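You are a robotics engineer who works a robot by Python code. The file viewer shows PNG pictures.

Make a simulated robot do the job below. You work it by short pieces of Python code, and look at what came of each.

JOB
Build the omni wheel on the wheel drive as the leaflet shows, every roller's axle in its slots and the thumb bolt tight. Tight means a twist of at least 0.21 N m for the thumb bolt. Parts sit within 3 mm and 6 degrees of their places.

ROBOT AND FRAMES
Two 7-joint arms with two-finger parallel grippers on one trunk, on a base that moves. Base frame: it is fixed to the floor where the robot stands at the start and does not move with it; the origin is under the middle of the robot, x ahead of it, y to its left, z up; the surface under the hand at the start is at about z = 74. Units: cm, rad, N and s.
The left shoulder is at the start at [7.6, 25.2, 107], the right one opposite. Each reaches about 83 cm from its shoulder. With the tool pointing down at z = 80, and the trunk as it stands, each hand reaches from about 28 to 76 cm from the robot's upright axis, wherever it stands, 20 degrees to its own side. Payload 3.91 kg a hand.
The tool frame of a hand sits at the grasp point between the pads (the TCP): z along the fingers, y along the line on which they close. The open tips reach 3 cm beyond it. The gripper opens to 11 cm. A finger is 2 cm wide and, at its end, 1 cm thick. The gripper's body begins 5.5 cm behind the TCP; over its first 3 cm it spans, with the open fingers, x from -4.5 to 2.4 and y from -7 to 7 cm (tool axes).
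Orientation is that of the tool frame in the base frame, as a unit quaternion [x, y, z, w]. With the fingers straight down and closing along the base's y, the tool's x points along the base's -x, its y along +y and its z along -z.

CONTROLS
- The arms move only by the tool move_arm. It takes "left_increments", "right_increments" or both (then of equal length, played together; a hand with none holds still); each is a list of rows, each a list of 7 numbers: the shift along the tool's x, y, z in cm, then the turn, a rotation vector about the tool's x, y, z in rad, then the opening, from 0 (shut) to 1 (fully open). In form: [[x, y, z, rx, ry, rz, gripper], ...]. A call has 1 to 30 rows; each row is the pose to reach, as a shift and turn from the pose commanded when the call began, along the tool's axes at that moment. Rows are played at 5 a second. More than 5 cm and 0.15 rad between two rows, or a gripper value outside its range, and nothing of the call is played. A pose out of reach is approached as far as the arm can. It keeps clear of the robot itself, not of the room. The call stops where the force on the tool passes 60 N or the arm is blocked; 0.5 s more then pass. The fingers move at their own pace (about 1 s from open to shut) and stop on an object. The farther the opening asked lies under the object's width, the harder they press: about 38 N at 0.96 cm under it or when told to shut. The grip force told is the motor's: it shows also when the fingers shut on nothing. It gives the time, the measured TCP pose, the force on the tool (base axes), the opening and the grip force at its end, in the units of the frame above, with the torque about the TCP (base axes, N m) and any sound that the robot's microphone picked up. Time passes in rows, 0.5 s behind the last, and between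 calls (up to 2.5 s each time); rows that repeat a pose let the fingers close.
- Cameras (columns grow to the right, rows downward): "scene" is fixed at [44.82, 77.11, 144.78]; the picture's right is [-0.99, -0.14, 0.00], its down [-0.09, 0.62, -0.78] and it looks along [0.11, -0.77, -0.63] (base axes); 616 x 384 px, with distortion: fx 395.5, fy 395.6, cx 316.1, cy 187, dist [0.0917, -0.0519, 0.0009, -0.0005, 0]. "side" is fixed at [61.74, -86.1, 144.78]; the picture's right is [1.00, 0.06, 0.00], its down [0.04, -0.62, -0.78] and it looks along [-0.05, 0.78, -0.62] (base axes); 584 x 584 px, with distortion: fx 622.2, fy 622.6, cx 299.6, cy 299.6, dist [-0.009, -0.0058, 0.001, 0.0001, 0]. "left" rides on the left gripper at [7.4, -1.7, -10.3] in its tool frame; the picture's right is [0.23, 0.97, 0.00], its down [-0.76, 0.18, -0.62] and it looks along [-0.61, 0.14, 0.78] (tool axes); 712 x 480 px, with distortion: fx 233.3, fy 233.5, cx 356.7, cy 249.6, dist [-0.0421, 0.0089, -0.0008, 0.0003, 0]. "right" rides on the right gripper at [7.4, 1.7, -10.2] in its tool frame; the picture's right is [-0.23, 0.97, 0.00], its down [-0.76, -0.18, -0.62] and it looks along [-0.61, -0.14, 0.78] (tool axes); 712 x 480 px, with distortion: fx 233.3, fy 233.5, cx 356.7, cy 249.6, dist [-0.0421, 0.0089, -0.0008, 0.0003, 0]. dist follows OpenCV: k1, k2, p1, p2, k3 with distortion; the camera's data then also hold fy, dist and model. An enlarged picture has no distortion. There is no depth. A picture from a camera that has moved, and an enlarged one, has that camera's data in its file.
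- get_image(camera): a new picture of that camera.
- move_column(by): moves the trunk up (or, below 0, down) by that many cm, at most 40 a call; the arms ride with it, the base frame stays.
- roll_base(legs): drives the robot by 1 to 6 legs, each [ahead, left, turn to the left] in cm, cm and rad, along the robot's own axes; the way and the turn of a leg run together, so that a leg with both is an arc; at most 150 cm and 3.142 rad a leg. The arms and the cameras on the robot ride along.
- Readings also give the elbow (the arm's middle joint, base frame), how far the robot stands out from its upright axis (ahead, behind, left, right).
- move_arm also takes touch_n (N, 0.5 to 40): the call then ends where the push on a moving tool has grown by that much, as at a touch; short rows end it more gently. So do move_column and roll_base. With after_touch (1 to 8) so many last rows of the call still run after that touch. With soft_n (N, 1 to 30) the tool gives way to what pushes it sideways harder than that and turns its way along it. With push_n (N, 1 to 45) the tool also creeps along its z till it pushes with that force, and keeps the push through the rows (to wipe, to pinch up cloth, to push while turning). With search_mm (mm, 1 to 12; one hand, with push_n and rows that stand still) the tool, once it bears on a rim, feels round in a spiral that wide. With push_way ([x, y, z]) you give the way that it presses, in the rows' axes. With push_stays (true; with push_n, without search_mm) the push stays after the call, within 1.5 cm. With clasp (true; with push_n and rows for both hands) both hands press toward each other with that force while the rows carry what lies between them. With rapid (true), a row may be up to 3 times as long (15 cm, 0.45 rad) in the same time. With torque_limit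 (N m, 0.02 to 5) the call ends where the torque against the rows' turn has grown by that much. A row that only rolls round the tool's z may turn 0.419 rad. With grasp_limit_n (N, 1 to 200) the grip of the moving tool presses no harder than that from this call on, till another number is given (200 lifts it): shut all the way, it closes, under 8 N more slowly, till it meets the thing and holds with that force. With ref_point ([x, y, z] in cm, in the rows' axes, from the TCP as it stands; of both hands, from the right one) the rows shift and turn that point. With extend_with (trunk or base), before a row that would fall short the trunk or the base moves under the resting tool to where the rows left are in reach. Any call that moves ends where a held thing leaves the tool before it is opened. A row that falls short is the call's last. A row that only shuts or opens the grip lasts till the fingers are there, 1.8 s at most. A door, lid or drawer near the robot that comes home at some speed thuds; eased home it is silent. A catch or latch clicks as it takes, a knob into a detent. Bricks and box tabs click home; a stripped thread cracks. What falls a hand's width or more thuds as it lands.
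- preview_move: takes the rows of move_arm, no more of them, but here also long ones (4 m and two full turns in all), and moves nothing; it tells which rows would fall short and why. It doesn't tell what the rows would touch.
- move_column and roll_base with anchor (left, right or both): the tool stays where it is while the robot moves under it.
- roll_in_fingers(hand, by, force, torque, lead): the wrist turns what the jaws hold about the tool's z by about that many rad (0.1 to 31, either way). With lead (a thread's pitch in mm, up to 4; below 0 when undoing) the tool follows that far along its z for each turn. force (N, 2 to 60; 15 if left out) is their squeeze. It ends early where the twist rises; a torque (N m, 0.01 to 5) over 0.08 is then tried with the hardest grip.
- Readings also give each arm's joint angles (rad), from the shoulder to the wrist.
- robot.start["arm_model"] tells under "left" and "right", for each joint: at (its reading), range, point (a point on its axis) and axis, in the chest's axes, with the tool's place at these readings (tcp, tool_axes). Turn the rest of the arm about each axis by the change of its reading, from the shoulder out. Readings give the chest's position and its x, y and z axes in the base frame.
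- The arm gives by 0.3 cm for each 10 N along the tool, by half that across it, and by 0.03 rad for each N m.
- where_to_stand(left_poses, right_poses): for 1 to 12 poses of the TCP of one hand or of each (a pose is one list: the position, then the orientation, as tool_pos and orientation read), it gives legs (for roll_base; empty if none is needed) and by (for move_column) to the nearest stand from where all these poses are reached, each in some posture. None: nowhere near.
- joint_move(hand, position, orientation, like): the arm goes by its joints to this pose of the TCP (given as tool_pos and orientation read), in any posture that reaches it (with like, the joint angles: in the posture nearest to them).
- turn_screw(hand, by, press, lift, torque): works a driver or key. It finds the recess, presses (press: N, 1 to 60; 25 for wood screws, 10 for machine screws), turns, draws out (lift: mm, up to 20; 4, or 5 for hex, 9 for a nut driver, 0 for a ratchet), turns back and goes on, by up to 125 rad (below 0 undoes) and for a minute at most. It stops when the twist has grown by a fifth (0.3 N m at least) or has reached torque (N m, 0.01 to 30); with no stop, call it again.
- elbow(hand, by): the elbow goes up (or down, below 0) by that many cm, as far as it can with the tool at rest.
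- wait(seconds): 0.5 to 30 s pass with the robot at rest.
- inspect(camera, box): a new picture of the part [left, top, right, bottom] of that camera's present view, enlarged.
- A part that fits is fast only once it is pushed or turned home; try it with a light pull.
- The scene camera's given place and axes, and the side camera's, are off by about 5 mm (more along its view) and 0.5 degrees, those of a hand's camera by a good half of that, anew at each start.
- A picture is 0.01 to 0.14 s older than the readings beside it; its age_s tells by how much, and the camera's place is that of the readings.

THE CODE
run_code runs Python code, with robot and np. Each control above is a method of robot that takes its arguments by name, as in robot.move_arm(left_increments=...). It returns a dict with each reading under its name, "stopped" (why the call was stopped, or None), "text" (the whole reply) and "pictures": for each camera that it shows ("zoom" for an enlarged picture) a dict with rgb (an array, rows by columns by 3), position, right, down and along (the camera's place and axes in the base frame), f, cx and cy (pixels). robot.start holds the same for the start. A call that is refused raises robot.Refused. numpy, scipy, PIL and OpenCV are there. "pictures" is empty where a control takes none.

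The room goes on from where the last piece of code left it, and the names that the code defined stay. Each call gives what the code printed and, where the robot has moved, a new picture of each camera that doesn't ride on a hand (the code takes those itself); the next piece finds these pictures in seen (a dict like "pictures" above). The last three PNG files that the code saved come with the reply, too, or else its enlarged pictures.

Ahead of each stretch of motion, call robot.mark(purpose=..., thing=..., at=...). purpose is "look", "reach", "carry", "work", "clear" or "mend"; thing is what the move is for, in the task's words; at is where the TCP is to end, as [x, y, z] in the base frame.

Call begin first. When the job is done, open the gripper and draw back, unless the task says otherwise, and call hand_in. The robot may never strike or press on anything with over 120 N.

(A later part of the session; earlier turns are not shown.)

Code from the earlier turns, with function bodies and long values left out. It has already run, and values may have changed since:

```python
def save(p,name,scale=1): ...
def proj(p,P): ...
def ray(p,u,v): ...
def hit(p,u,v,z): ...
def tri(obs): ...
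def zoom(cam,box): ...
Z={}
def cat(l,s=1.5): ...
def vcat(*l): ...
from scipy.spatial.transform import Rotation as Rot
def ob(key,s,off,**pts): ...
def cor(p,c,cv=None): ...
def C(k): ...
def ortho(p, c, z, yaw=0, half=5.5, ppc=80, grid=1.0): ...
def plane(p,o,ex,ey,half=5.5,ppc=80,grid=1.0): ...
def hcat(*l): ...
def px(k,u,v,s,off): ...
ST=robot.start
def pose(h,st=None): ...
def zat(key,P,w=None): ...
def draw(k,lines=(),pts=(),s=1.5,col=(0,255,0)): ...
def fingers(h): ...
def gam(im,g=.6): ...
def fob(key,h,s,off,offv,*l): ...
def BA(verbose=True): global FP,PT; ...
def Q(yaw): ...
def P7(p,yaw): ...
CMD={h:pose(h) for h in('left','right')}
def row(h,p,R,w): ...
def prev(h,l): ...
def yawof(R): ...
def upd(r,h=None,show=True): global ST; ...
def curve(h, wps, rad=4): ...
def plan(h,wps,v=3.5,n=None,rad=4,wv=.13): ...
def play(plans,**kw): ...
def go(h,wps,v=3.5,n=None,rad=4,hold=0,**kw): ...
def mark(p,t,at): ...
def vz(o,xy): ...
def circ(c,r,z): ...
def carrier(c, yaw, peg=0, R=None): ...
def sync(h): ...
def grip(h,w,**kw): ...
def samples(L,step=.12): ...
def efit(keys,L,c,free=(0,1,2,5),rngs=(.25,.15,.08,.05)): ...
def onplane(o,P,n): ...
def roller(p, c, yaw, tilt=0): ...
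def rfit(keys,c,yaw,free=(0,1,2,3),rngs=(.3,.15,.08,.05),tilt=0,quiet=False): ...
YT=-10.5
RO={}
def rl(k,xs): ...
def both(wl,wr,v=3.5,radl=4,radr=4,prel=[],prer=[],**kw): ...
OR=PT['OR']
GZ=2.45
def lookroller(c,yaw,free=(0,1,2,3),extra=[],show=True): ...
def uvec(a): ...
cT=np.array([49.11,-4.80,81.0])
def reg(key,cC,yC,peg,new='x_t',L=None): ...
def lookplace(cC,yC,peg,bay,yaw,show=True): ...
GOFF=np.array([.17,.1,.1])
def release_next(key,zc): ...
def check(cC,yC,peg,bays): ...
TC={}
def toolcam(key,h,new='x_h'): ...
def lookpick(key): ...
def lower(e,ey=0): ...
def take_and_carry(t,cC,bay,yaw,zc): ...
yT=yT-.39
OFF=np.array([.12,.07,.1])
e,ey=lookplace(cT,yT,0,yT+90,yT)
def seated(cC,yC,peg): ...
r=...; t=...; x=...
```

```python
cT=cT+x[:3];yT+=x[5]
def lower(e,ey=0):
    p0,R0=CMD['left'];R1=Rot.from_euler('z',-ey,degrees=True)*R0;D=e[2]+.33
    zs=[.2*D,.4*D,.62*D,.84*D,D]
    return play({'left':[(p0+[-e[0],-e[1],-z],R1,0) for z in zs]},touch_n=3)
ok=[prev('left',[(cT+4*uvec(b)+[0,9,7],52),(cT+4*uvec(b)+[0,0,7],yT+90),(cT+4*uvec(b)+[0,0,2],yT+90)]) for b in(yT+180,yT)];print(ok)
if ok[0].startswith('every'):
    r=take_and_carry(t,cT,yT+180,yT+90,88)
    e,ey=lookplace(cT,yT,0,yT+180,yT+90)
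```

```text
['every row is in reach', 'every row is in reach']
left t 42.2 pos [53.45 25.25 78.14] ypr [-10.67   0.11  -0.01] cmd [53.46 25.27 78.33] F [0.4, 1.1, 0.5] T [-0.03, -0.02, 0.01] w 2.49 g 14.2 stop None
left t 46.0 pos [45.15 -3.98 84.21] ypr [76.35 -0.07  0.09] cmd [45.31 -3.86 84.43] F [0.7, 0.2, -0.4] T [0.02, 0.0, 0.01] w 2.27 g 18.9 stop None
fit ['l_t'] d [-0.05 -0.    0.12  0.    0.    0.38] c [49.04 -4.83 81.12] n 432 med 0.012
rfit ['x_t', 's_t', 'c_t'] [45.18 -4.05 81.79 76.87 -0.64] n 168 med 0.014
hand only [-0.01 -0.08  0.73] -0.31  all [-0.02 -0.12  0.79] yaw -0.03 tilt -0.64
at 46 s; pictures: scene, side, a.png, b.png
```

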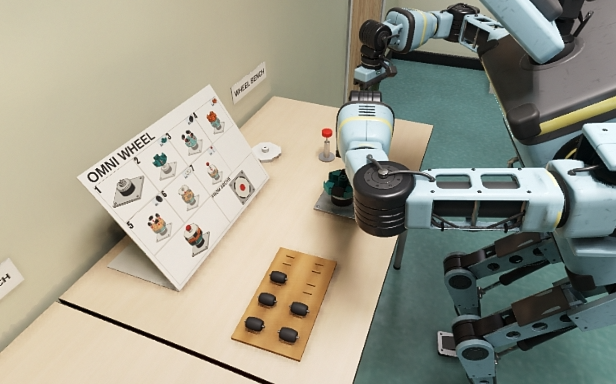

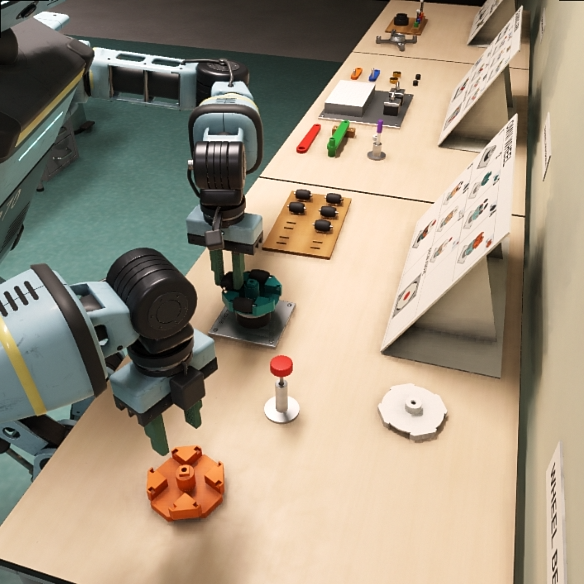

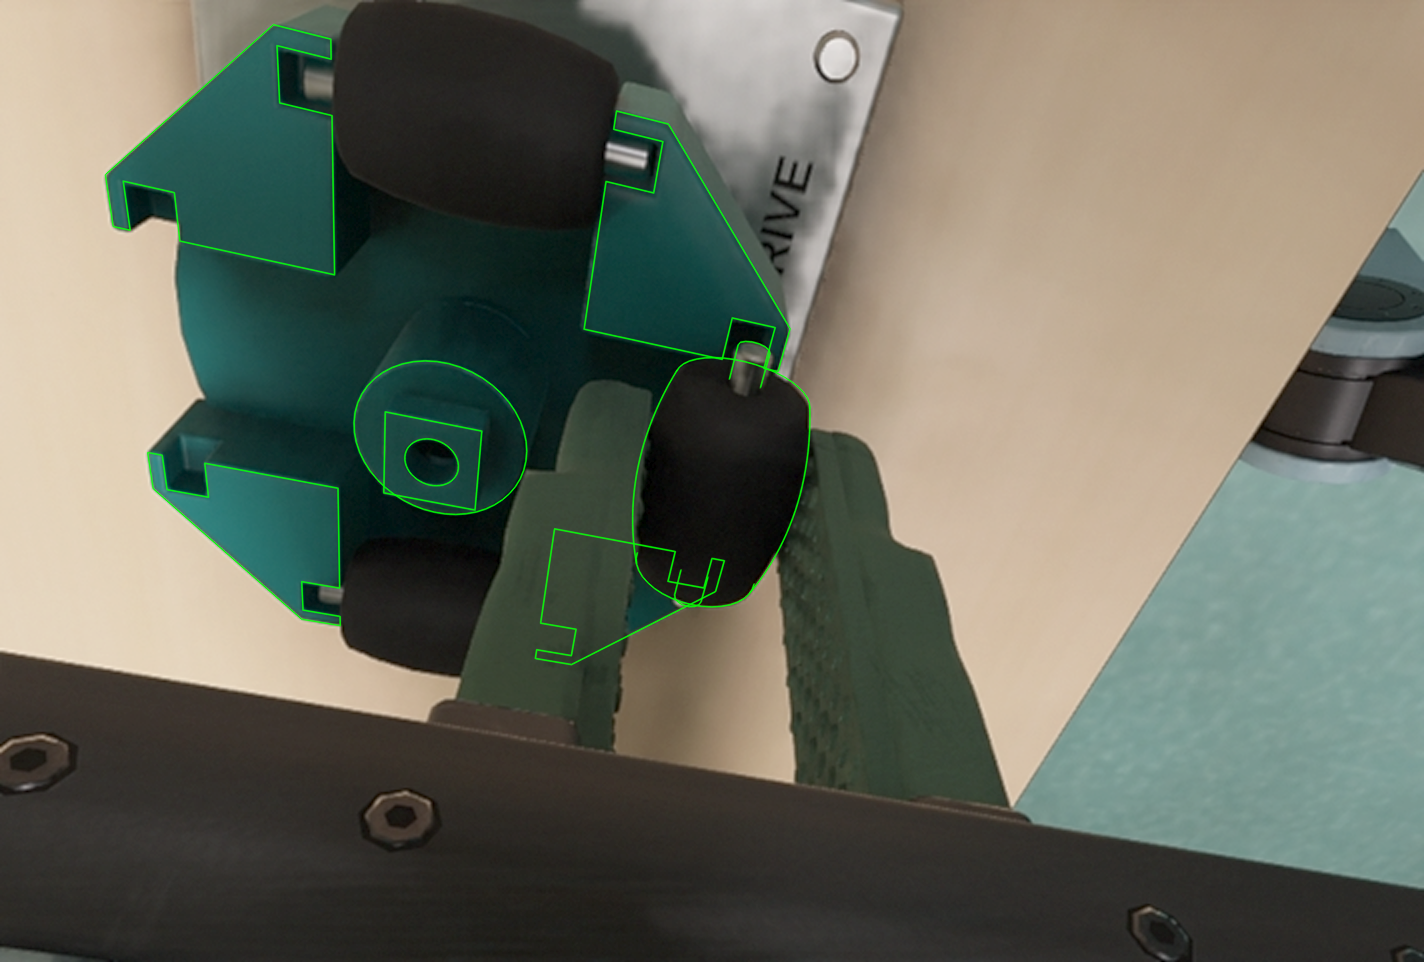

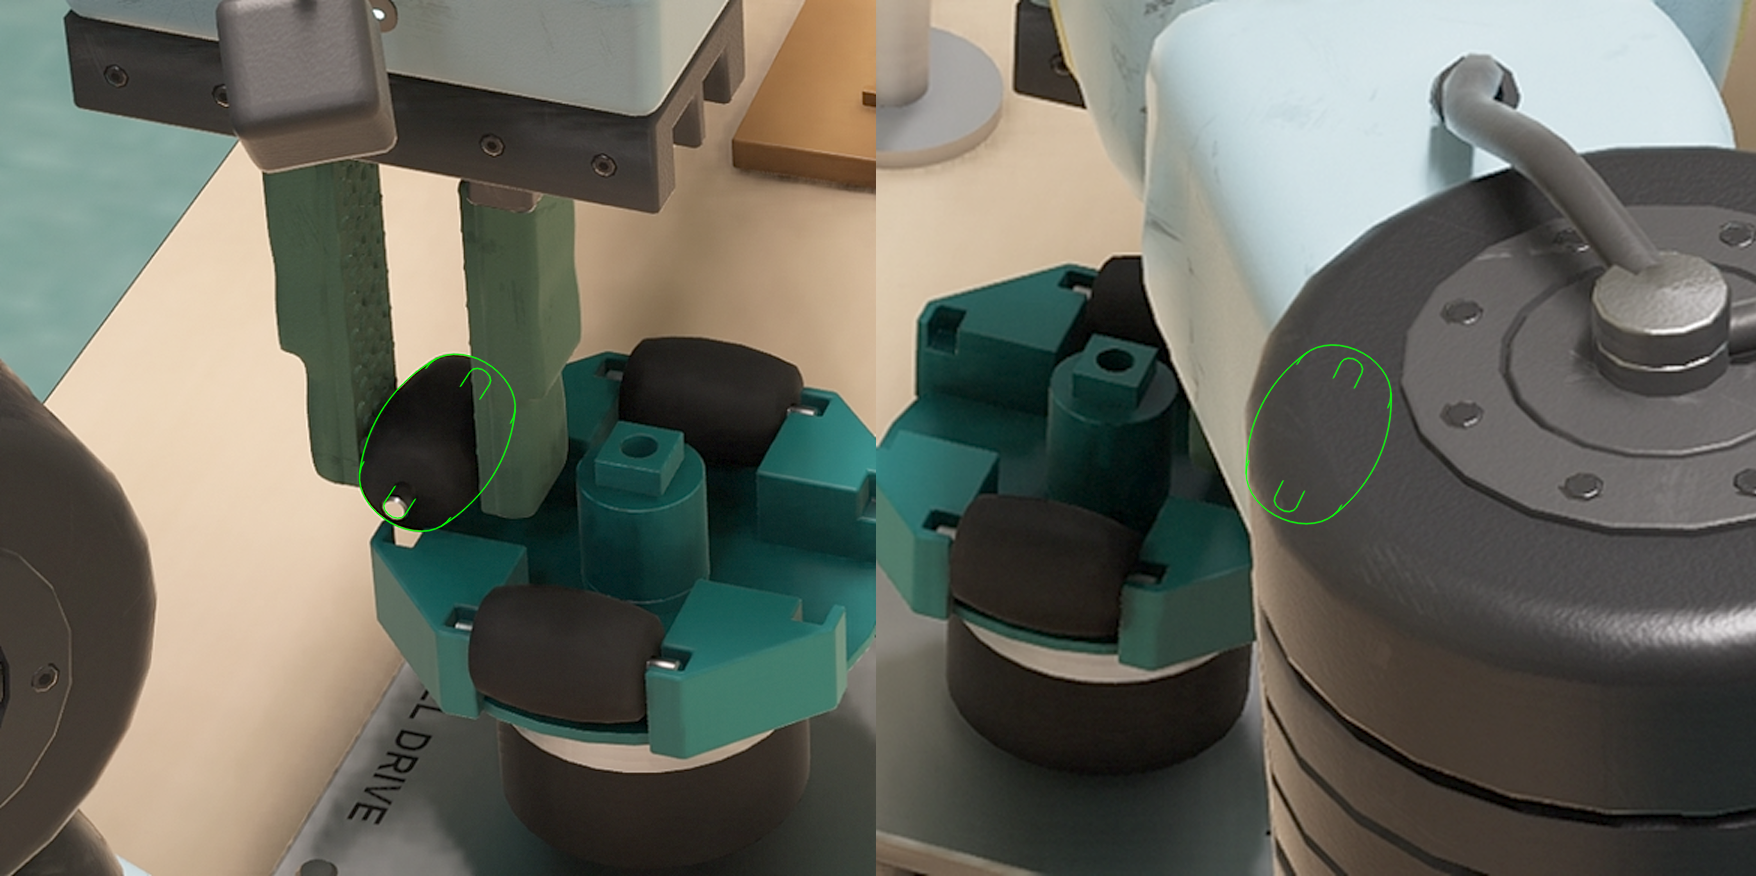

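```python
r=lower(e,0)
if not r['stopped'] and seated(cT,yT,0):
    r=release_next((1,1),88)
    x=check(cT,yT,0,[yT-90,yT+90,yT+180]);t=lookpick((1,1))
```

```text
left t 47.4 pos [45.15 -3.7  83.11] ypr [76.93 -0.05  0.25] cmd [45.33 -3.73 83.31] F [-0.1, -0.4, 0.4] T [-0.02, -0.01, 0.03] w 2.27 g 19.2 stop None
fit ['l_t'] d [ 0.1  -0.02  0.17 -0.33 -0.07  0.02] c [49.2  -4.85 81.17] n 445 med 0.012
left t 48.2 pos [45.14 -3.7  83.1 ] ypr [76.93 -0.05  0.25] cmd [45.33 -3.73 83.31] F [0.2, 0.0, 0.9] T [0.0, -0.02, 0.04] w 3.08 g 0.1 stop None
left t 52.6 pos [60.4  24.05 78.18] ypr [-10.55   0.23  -0.02] cmd [60.35 23.99 78.33] F [-0.3, -0.3, -0.4] T [0.0, 0.04, 0.0] w 3.99 g 0.0 stop None
fit ['s_t'] d [ 0.01  0.03  0.   -0.13  0.03  0.09] c [49.1 -4.8 81. ] n 510 med 0.011
in tool [ 0.03 -0.06  2.29] yaw -10.735719764135503
at 53 s; pictures: scene, side, b.png, a.png, c.png
```

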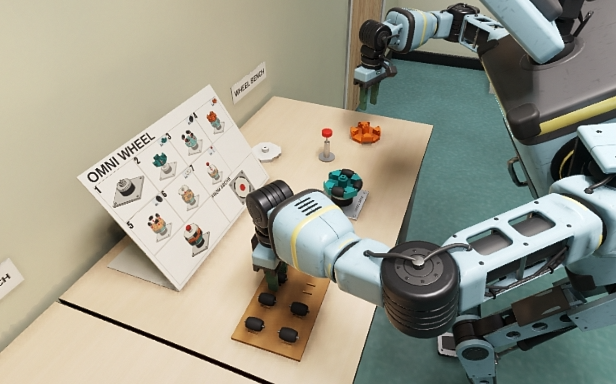

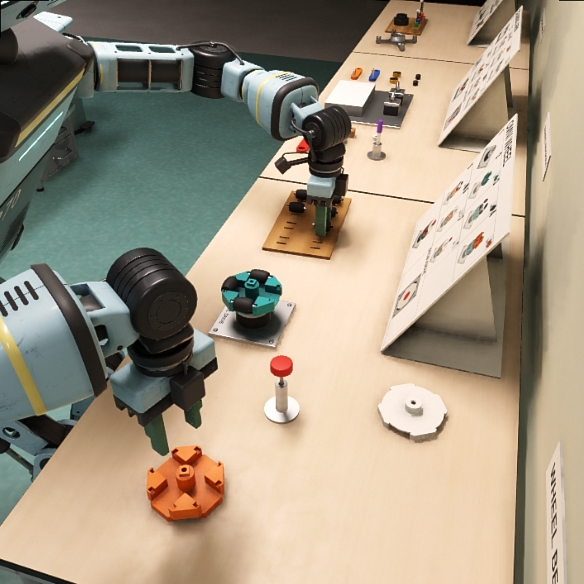

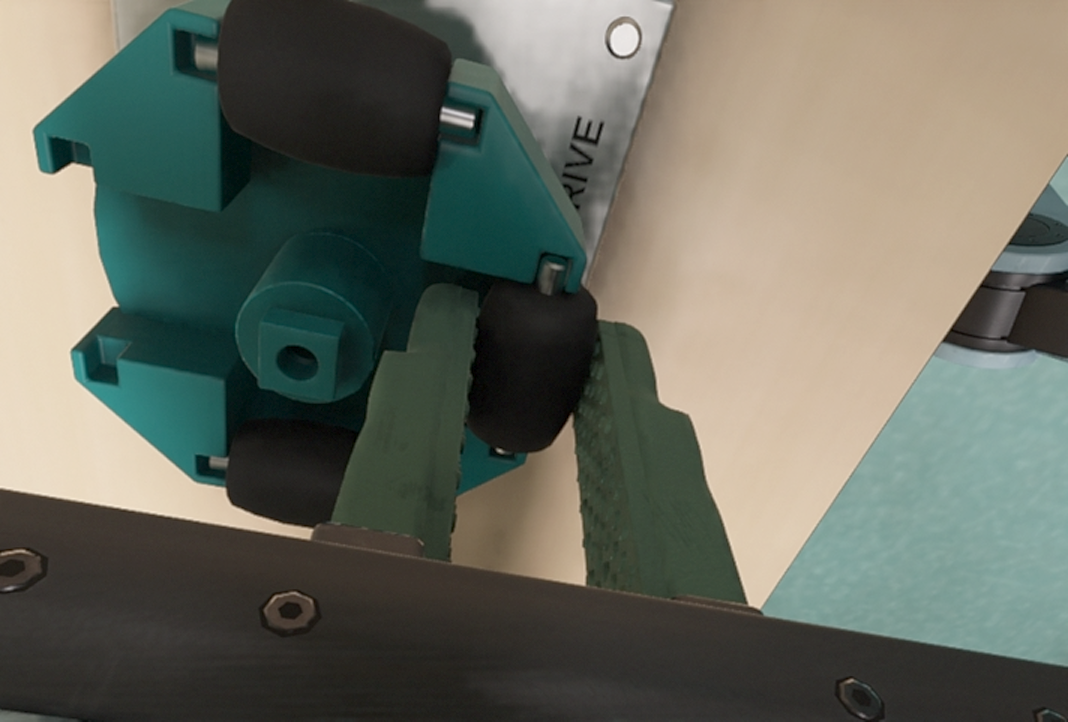

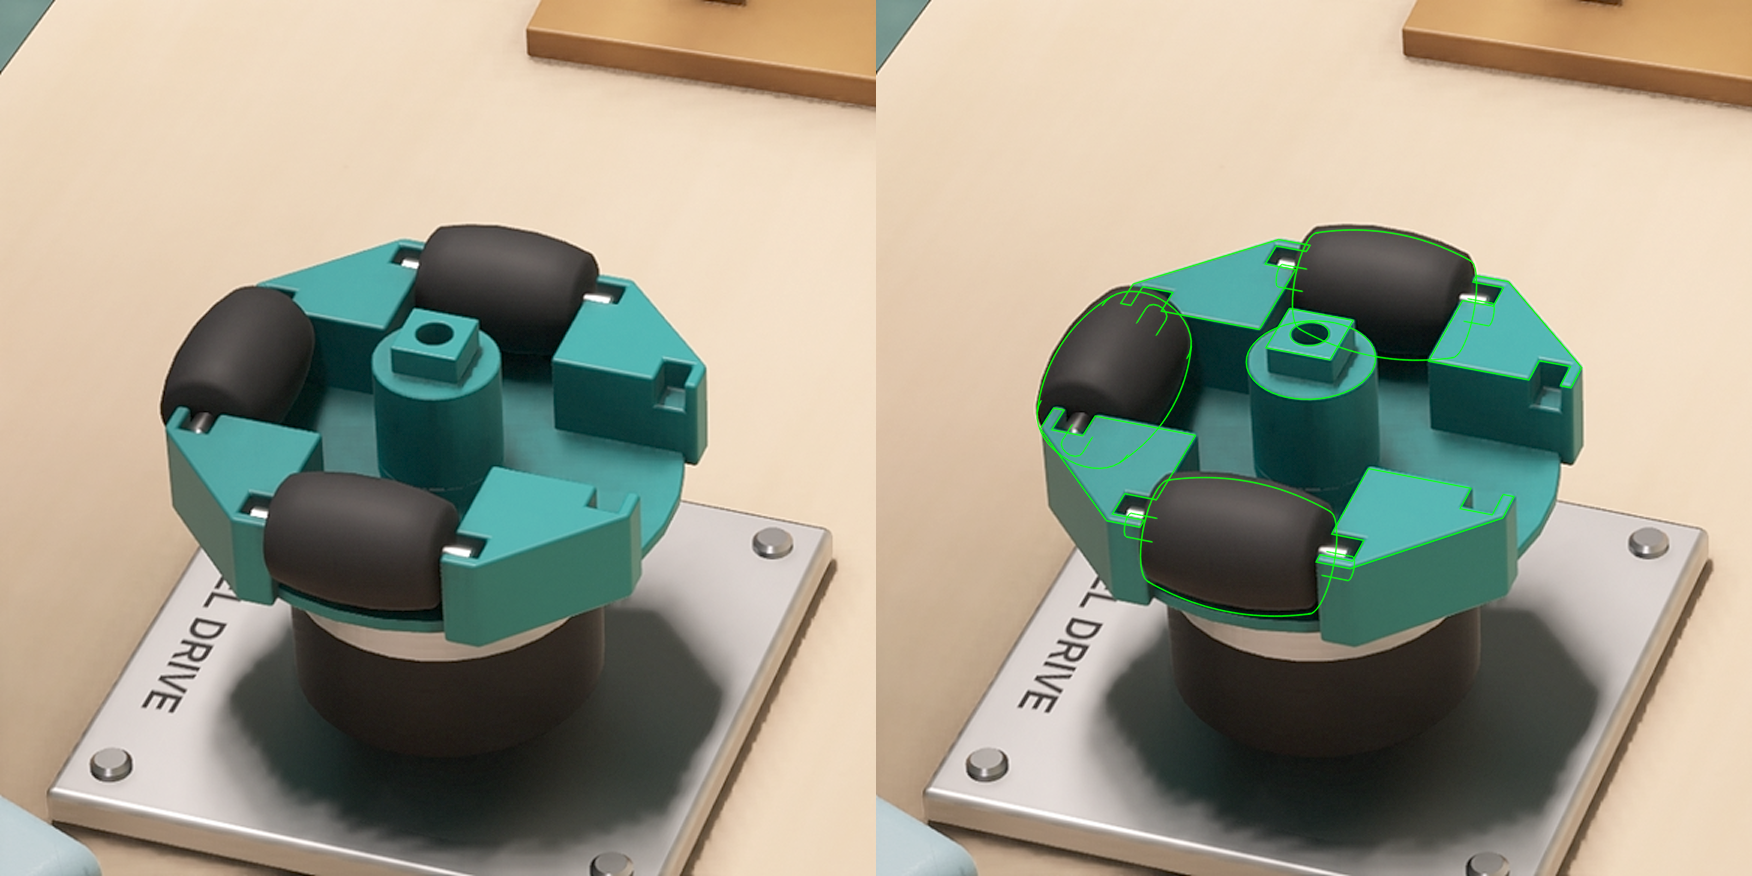

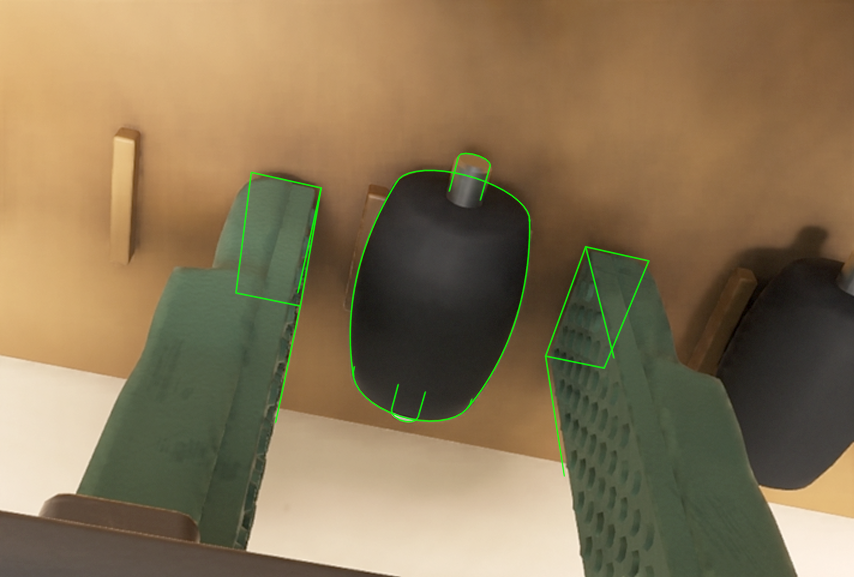

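```python
cT=cT+x[:3];yT+=x[5]
def take_and_carry(t,cC,bay,yaw,zc):
    p0,R0=CMD['left'];d=np.array([t[0],t[1],0])
    assert np.linalg.norm(d)<.5
    if np.linalg.norm(d)>.15: p1=p0+R0.apply(d);play({'left':[(p1,R0,3.4),(p1,R0,0)]},grasp_limit_n=20)
    else: p1=p0;grip('left',0,grasp_limit_n=20)
    assert 2.0<ST['left_gripper_width']<2.65
    seat=cC+4*uvec(bay)+[0,0,-.37+GZ]
    mark('carry','roller',seat)
    hv=seat+[0,0,1.25]+OFF
    return go('left',[([p1[0],p1[1],zc-2],R0,0),([hv[0],hv[1]+9,zc],YT+.72*(yaw-YT),0),([hv[0],hv[1],zc],yaw,0),(hv,yaw,0)],rad=4)
OFF=np.array([.12,.13,.1])
r=take_and_carry(t,cT,yT,yT+90,88)
e,ey=lookplace(cT,yT,0,yT,yT+90)
```

```text
left t 53.8 pos [60.4  24.03 78.21] ypr [-10.56   0.22  -0.14] cmd [60.35 23.99 78.33] F [-0.1, -1.3, -0.2] T [0.03, 0.03, 0.03] w 2.28 g 18.4 stop None
left t 57.7 pos [53.2 -5.6 84.4] ypr [76.51 -0.23  0.11] cmd [53.12 -5.57 84.43] F [0.3, 0.1, 0.6] T [0.0, -0.03, 0.02] w 2.27 g 18.6 stop None
fit ['l_t'] d [ 0.06 -0.07  0.03  0.    0.    0.08] c [49.16 -4.86 81.03] n 440 med 0.016
rfit ['x_t', 's_t', 'c_t'] [53.07 -5.74 81.93 76.87  0.18] n 226 med 0.011
hand only [ 0.06 -0.03  0.92] 0.38  all [ 0.07 -0.04  0.93] yaw -0.12 tilt 0.18
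at 58 s; pictures: scene, side, a.png, b.png
```

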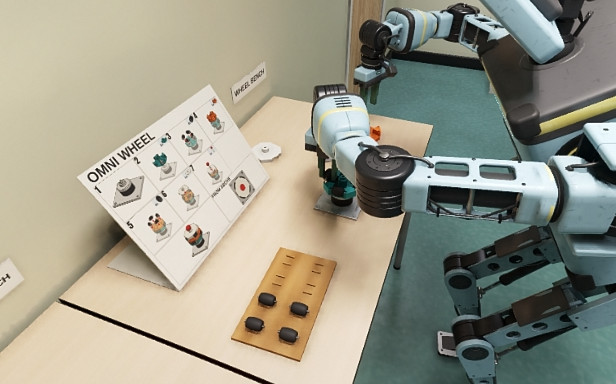

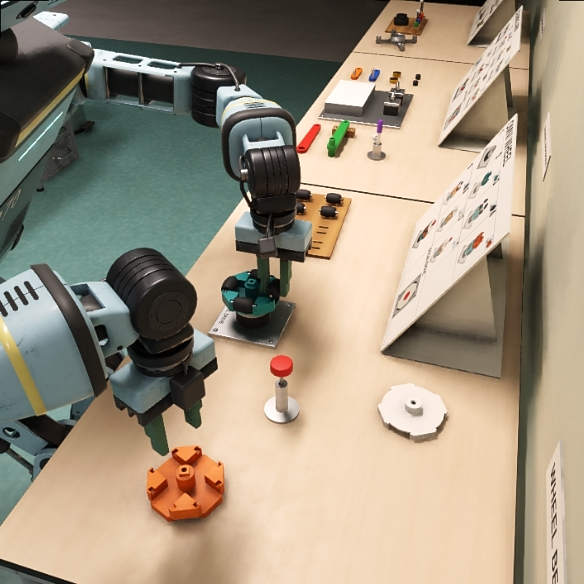

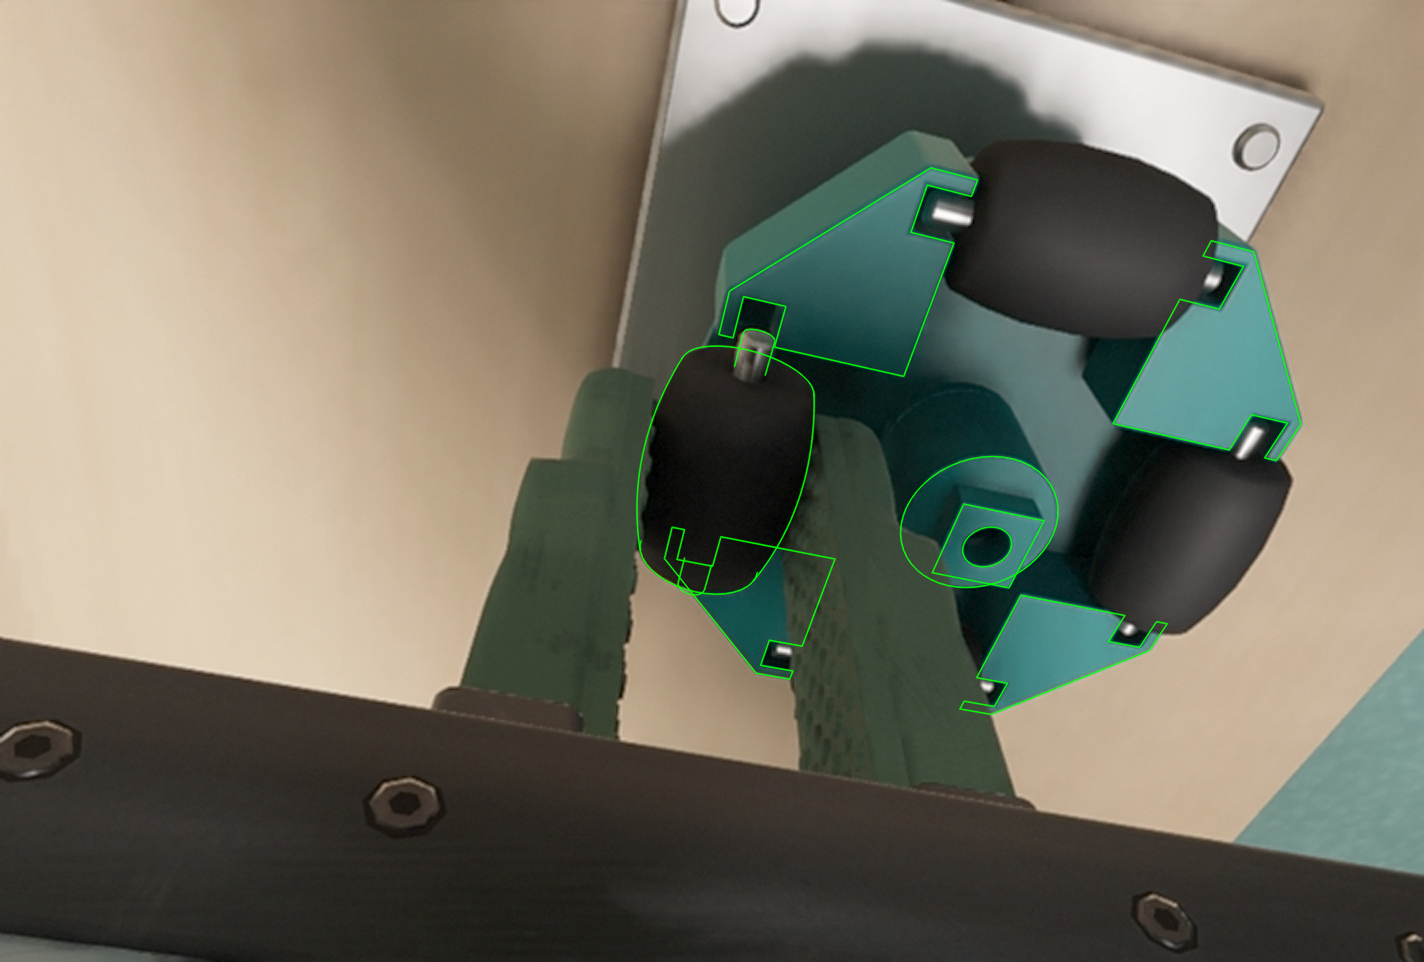

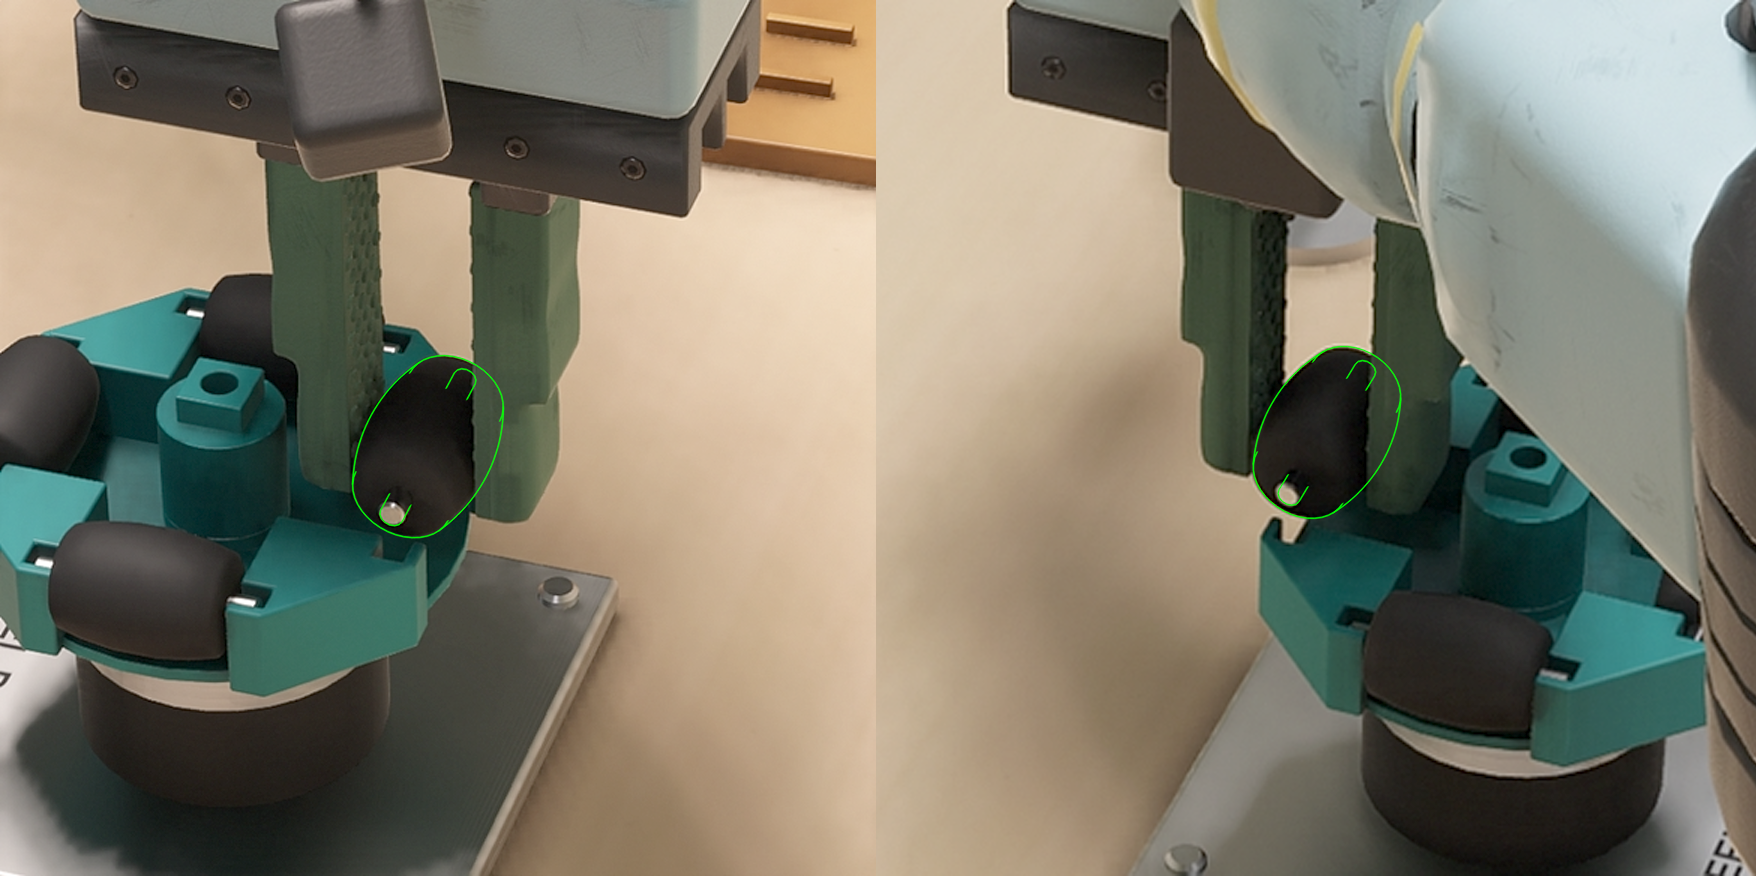

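```python
cO=np.array([OR[0],OR[1],76.67]);zat('s_o',cO);zat('c_o',cO);zat('r_o',cO,220);toolcam('r_o','right')
xo,_=efit(['s_o','c_o'],carrier(cO,55.2,45),cO);xh,_=efit(['x_h'],carrier(cO,55.2,45),cO);xh2,_=efit(['r_o'],carrier(cO,55.2,45),cO)
print(pose('right')[0],CMD['right'][0])
gR=CMD['right'][0]+(cO+xh[:3]+[0,0,2]-pose('right')[0]);gR[2]=78.72;print(gR)
r=lower(e,0)
def release_plan(key,zc,n=None):
    p0,R0=CMD['left'];g=RO[key][:3]+[0,0,GZ]+GOFF
    pre=[(p0+[0,0,z],R0,2.8) for z in(.6,1.6,3)]
    c=CMD['left'];CMD['left']=(pre[-1][0],R0)
    pl=plan('left',[([p0[0],p0[1],zc+.5],R0,2.8),([g[0],g[1],85],YT,4),(g,YT,4)],rad=4);CMD['left']=c
    return pre+pl
if not r['stopped'] and seated(cT,yT,0):
    mark('clear','roller',CMD['left'][0]);grip('left',2.8)
    pl=release_plan((2,0),88)
    mark('reach','orange roller carrier',gR)
    pr_=plan('right',[(gR,-34.8,4.2)],n=10);pr_=[(*CMD['right'],4.2)]*(len(pl)-10)+pr_
    r=play({'left':pl,'right':pr_})
    x=check(cT,yT,0,[yT-90,yT+90,yT+180,yT])
    zat('r_o',cO,330);toolcam('r_o','right');xh,L=efit(['x_h'],carrier(cO,55.2,45),cO);p,R=pose('right');print('in tool',R.inv().apply(cO+xh[:3]-p))
    save(draw('x_h',L+fingers('right'),s=1.5),'c.png')
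```

```text
fit ['s_o', 'c_o'] d [0.   0.   0.01 0.   0.   0.06] c [ 44.41 -39.15  76.68] n 689 med 0.011
fit ['x_h'] d [-0.04  0.13  0.11  0.    0.   -0.  ] c [ 44.36 -39.03  76.78] n 531 med 0.013
fit ['r_o'] d [-0.06  0.06  0.07  0.    0.    0.  ] c [ 44.35 -39.09  76.74] n 531 med 0.013
[ 44.39 -39.17  87.99] [ 44.41 -39.15  88.  ]
[ 44.38 -39.01  78.72]
left t 59.1 pos [53.02 -5.68 82.99] ypr [76.93 -0.07  0.09] cmd [53.05 -5.54 83.17] F [0.2, -0.4, 0.4] T [0.01, 0.0, 0.0] w 2.27 g 18.3 stop None
fit ['l_t'] d [ 0.08 -0.04  0.14 -0.34  0.13  0.17] c [49.18 -4.84 81.14] n 454 med 0.012
left t 59.7 pos [53.01 -5.69 82.99] ypr [76.93 -0.07  0.09] cmd [53.05 -5.54 83.17] F [0.5, 0.7, 0.6] T [0.0, -0.01, 0.04] w 2.75 g 0.2 stop None
left t 64.1 pos [54.51 30.91 78.23] ypr [-10.55   0.25   0.21] cmd [54.53 30.97 78.33] F [-0.7, -0.3, 0.7] T [-0.01, 0.0, -0.04] w 3.95 g 0.1 stop None
right t 64.1 pos [ 44.3  -39.08  78.69] ypr [-35.17  -0.14  -0.07] cmd [ 44.38 -39.01  78.72] F [-0.1, 0.3, -0.5] T [-0.04, -0.03, -0.02] w 4.21 g 0.1 stop None
fit ['s_t'] d [-0.05  0.01  0.   -0.12  0.01 -0.2 ] c [49.05 -4.79 81.  ] n 500 med 0.01
fit ['x_h'] d [-0.07  0.11  0.14  0.    0.   -0.05] c [ 44.33 -39.04  76.81] n 435 med 0.012
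in tool [-0.    0.05  1.88]
at 64 s; pictures: scene, side, b.png, a.png, c.png
```

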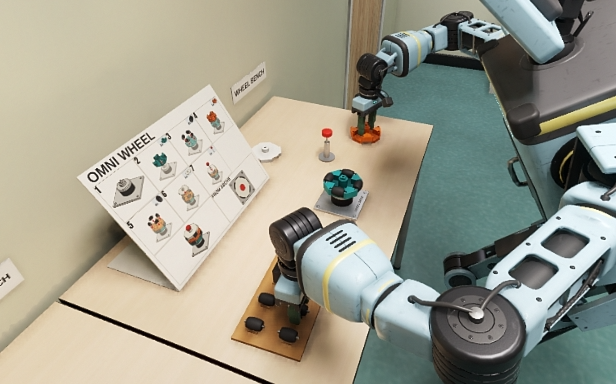

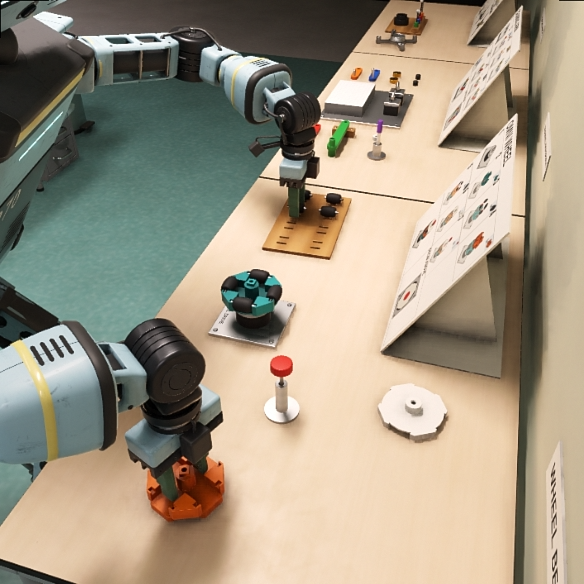

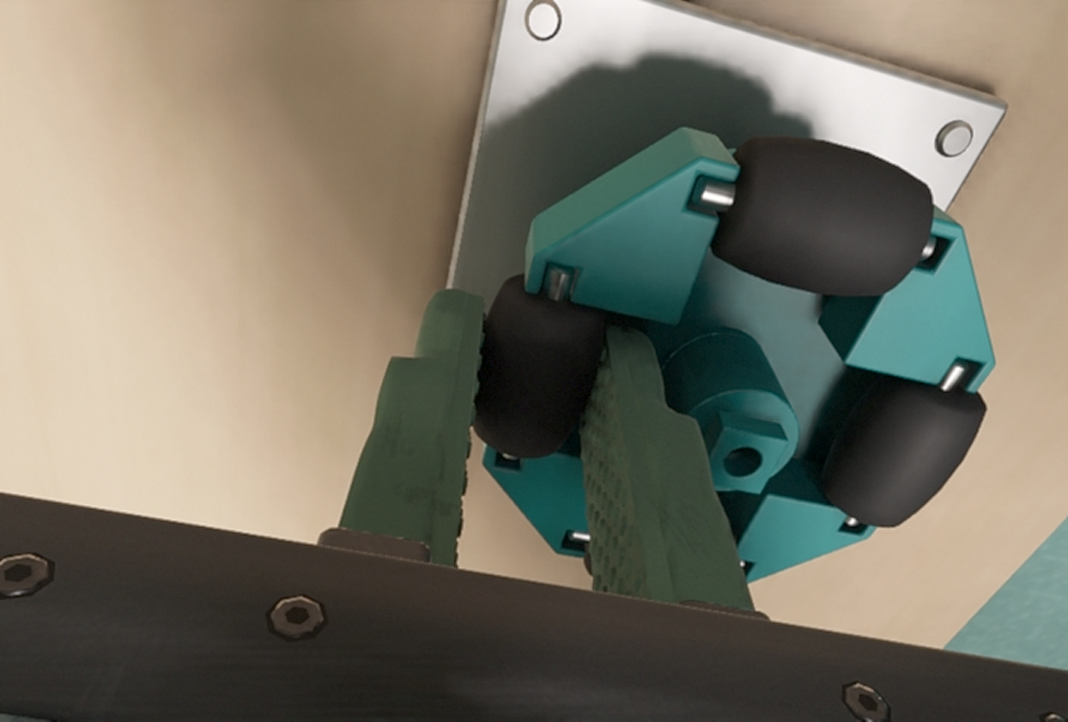

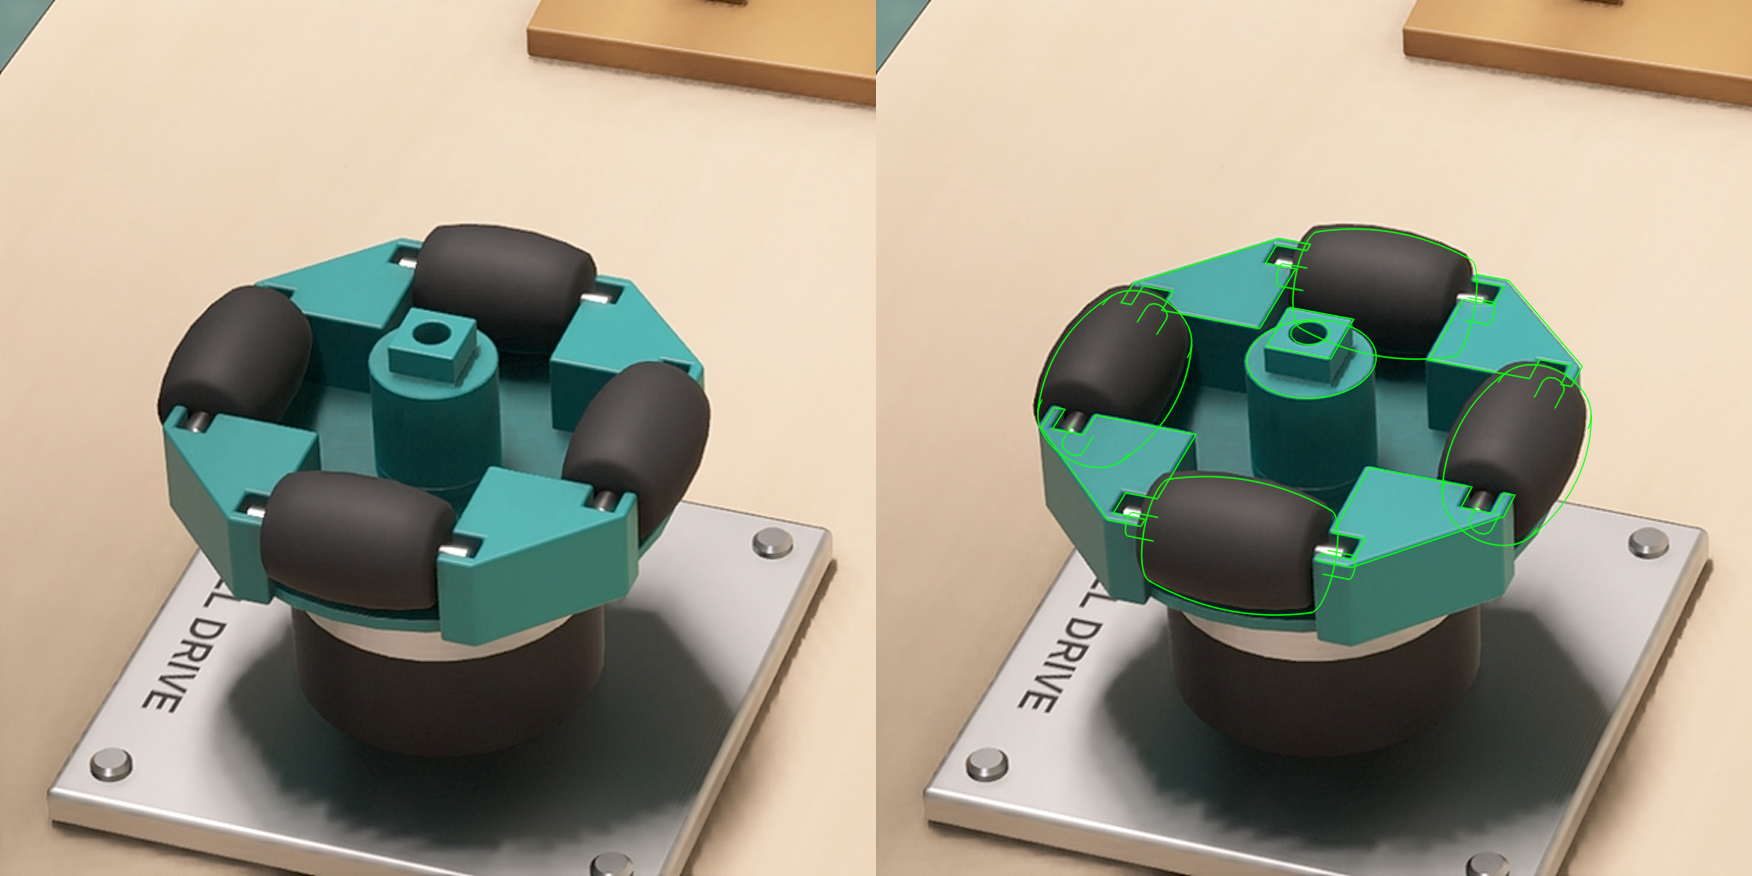

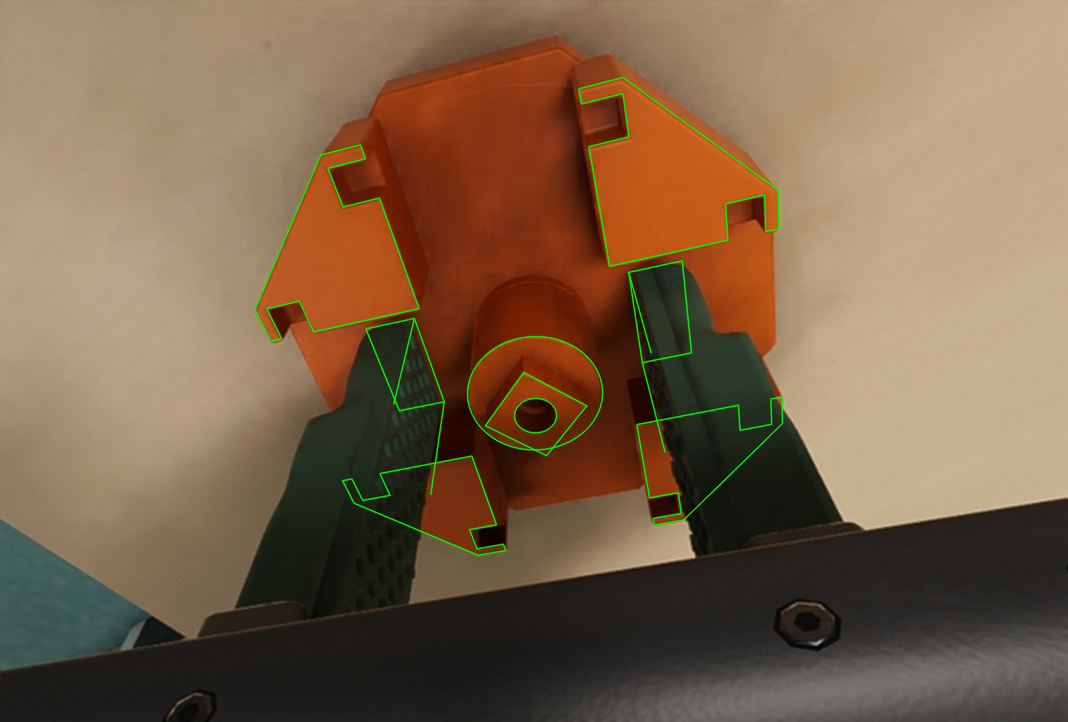

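```python
x,L=efit(['s_t','c_t'],carrier(cT,yT),cT);cT=cT+x[:3];yT+=x[5]
hv=np.array([cT[0]+.05,cT[1]+.12,87.2])
print(prev('right',[([OR[0],OR[1],91],-34.8),([hv[0],hv[1],91],yT-45),(hv-[0,0,1.5],yT-45)]))
grip('right',0,grasp_limit_n=30)
assert 2.1<ST['right_gripper_width']<2.7
mark('carry','orange roller carrier',[cT[0],cT[1],85.8])
p0,R0=CMD['right']
r=go('right',[([p0[0],p0[1],89],R0,0),([hv[0]-1.5,hv[1]-12,91.5],yT-39,0),([hv[0],hv[1],91.5],yT-45,0),(hv,yT-45,0)],rad=4.5)
def lookcar(c1,L0):
    zat('r_t',c1,400);zat('s_t',c1+[0,0,-1.5]);zat('c_t',c1+[0,0,-2])
    x,L=efit(['s_t','c_t'],L0,c1,rngs=(.4,.25,.15,.08,.05));x6,_=efit(['s_t','c_t'],L,c1+x[:3],free=range(6),rngs=(.15,.08,.05));x2,L2=efit(['r_t'],L,c1+x[:3],free=range(6))
    save(draw('r_t',L2,s=1.5),'a.png');save(draw('s_t',L,s=1.75),'b.png');save(draw('c_t',L,s=2),'c.png');return x
c1=np.array([cT[0],cT[1],85.15]);x=lookcar(c1,carrier(c1,yT+45,45))
```

```text
fit ['s_t', 'c_t'] d [-0.03  0.02 -0.    0.    0.   -0.28] c [49.07 -4.78 81.  ] n 1003 med 0.015
every row is in reach
right t 65.1 pos [ 44.3  -39.08  78.7 ] ypr [-35.17  -0.11   0.03] cmd [ 44.38 -39.01  78.72] F [-0.1, -0.3, -0.5] T [0.02, -0.03, 0.02] w 2.35 g 30.1 stop None
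right t 68.7 pos [49.36 -4.68 86.96] ypr [-58.41  -0.42  -0.29] cmd [49.12 -4.66 87.2 ] F [-0.3, 0.2, -0.8] T [-0.03, -0.02, 0.02] w 2.34 g 29.2 stop None
fit ['s_t', 'c_t'] d [ 0.18  0.   -0.13  0.    0.    0.15] c [49.25 -4.78 85.02] n 913 med 0.018
fit ['s_t', 'c_t'] d [-0.   -0.01 -0.   -0.35  0.14  0.11] c [49.25 -4.78 85.02] n 909 med 0.016
fit ['r_t'] d [-0.12  0.12  0.16 -0.16  0.2   0.14] c [49.13 -4.65 85.18] n 413 med 0.012
at 69 s; pictures: scene, side, a.png, b.png, c.png
```

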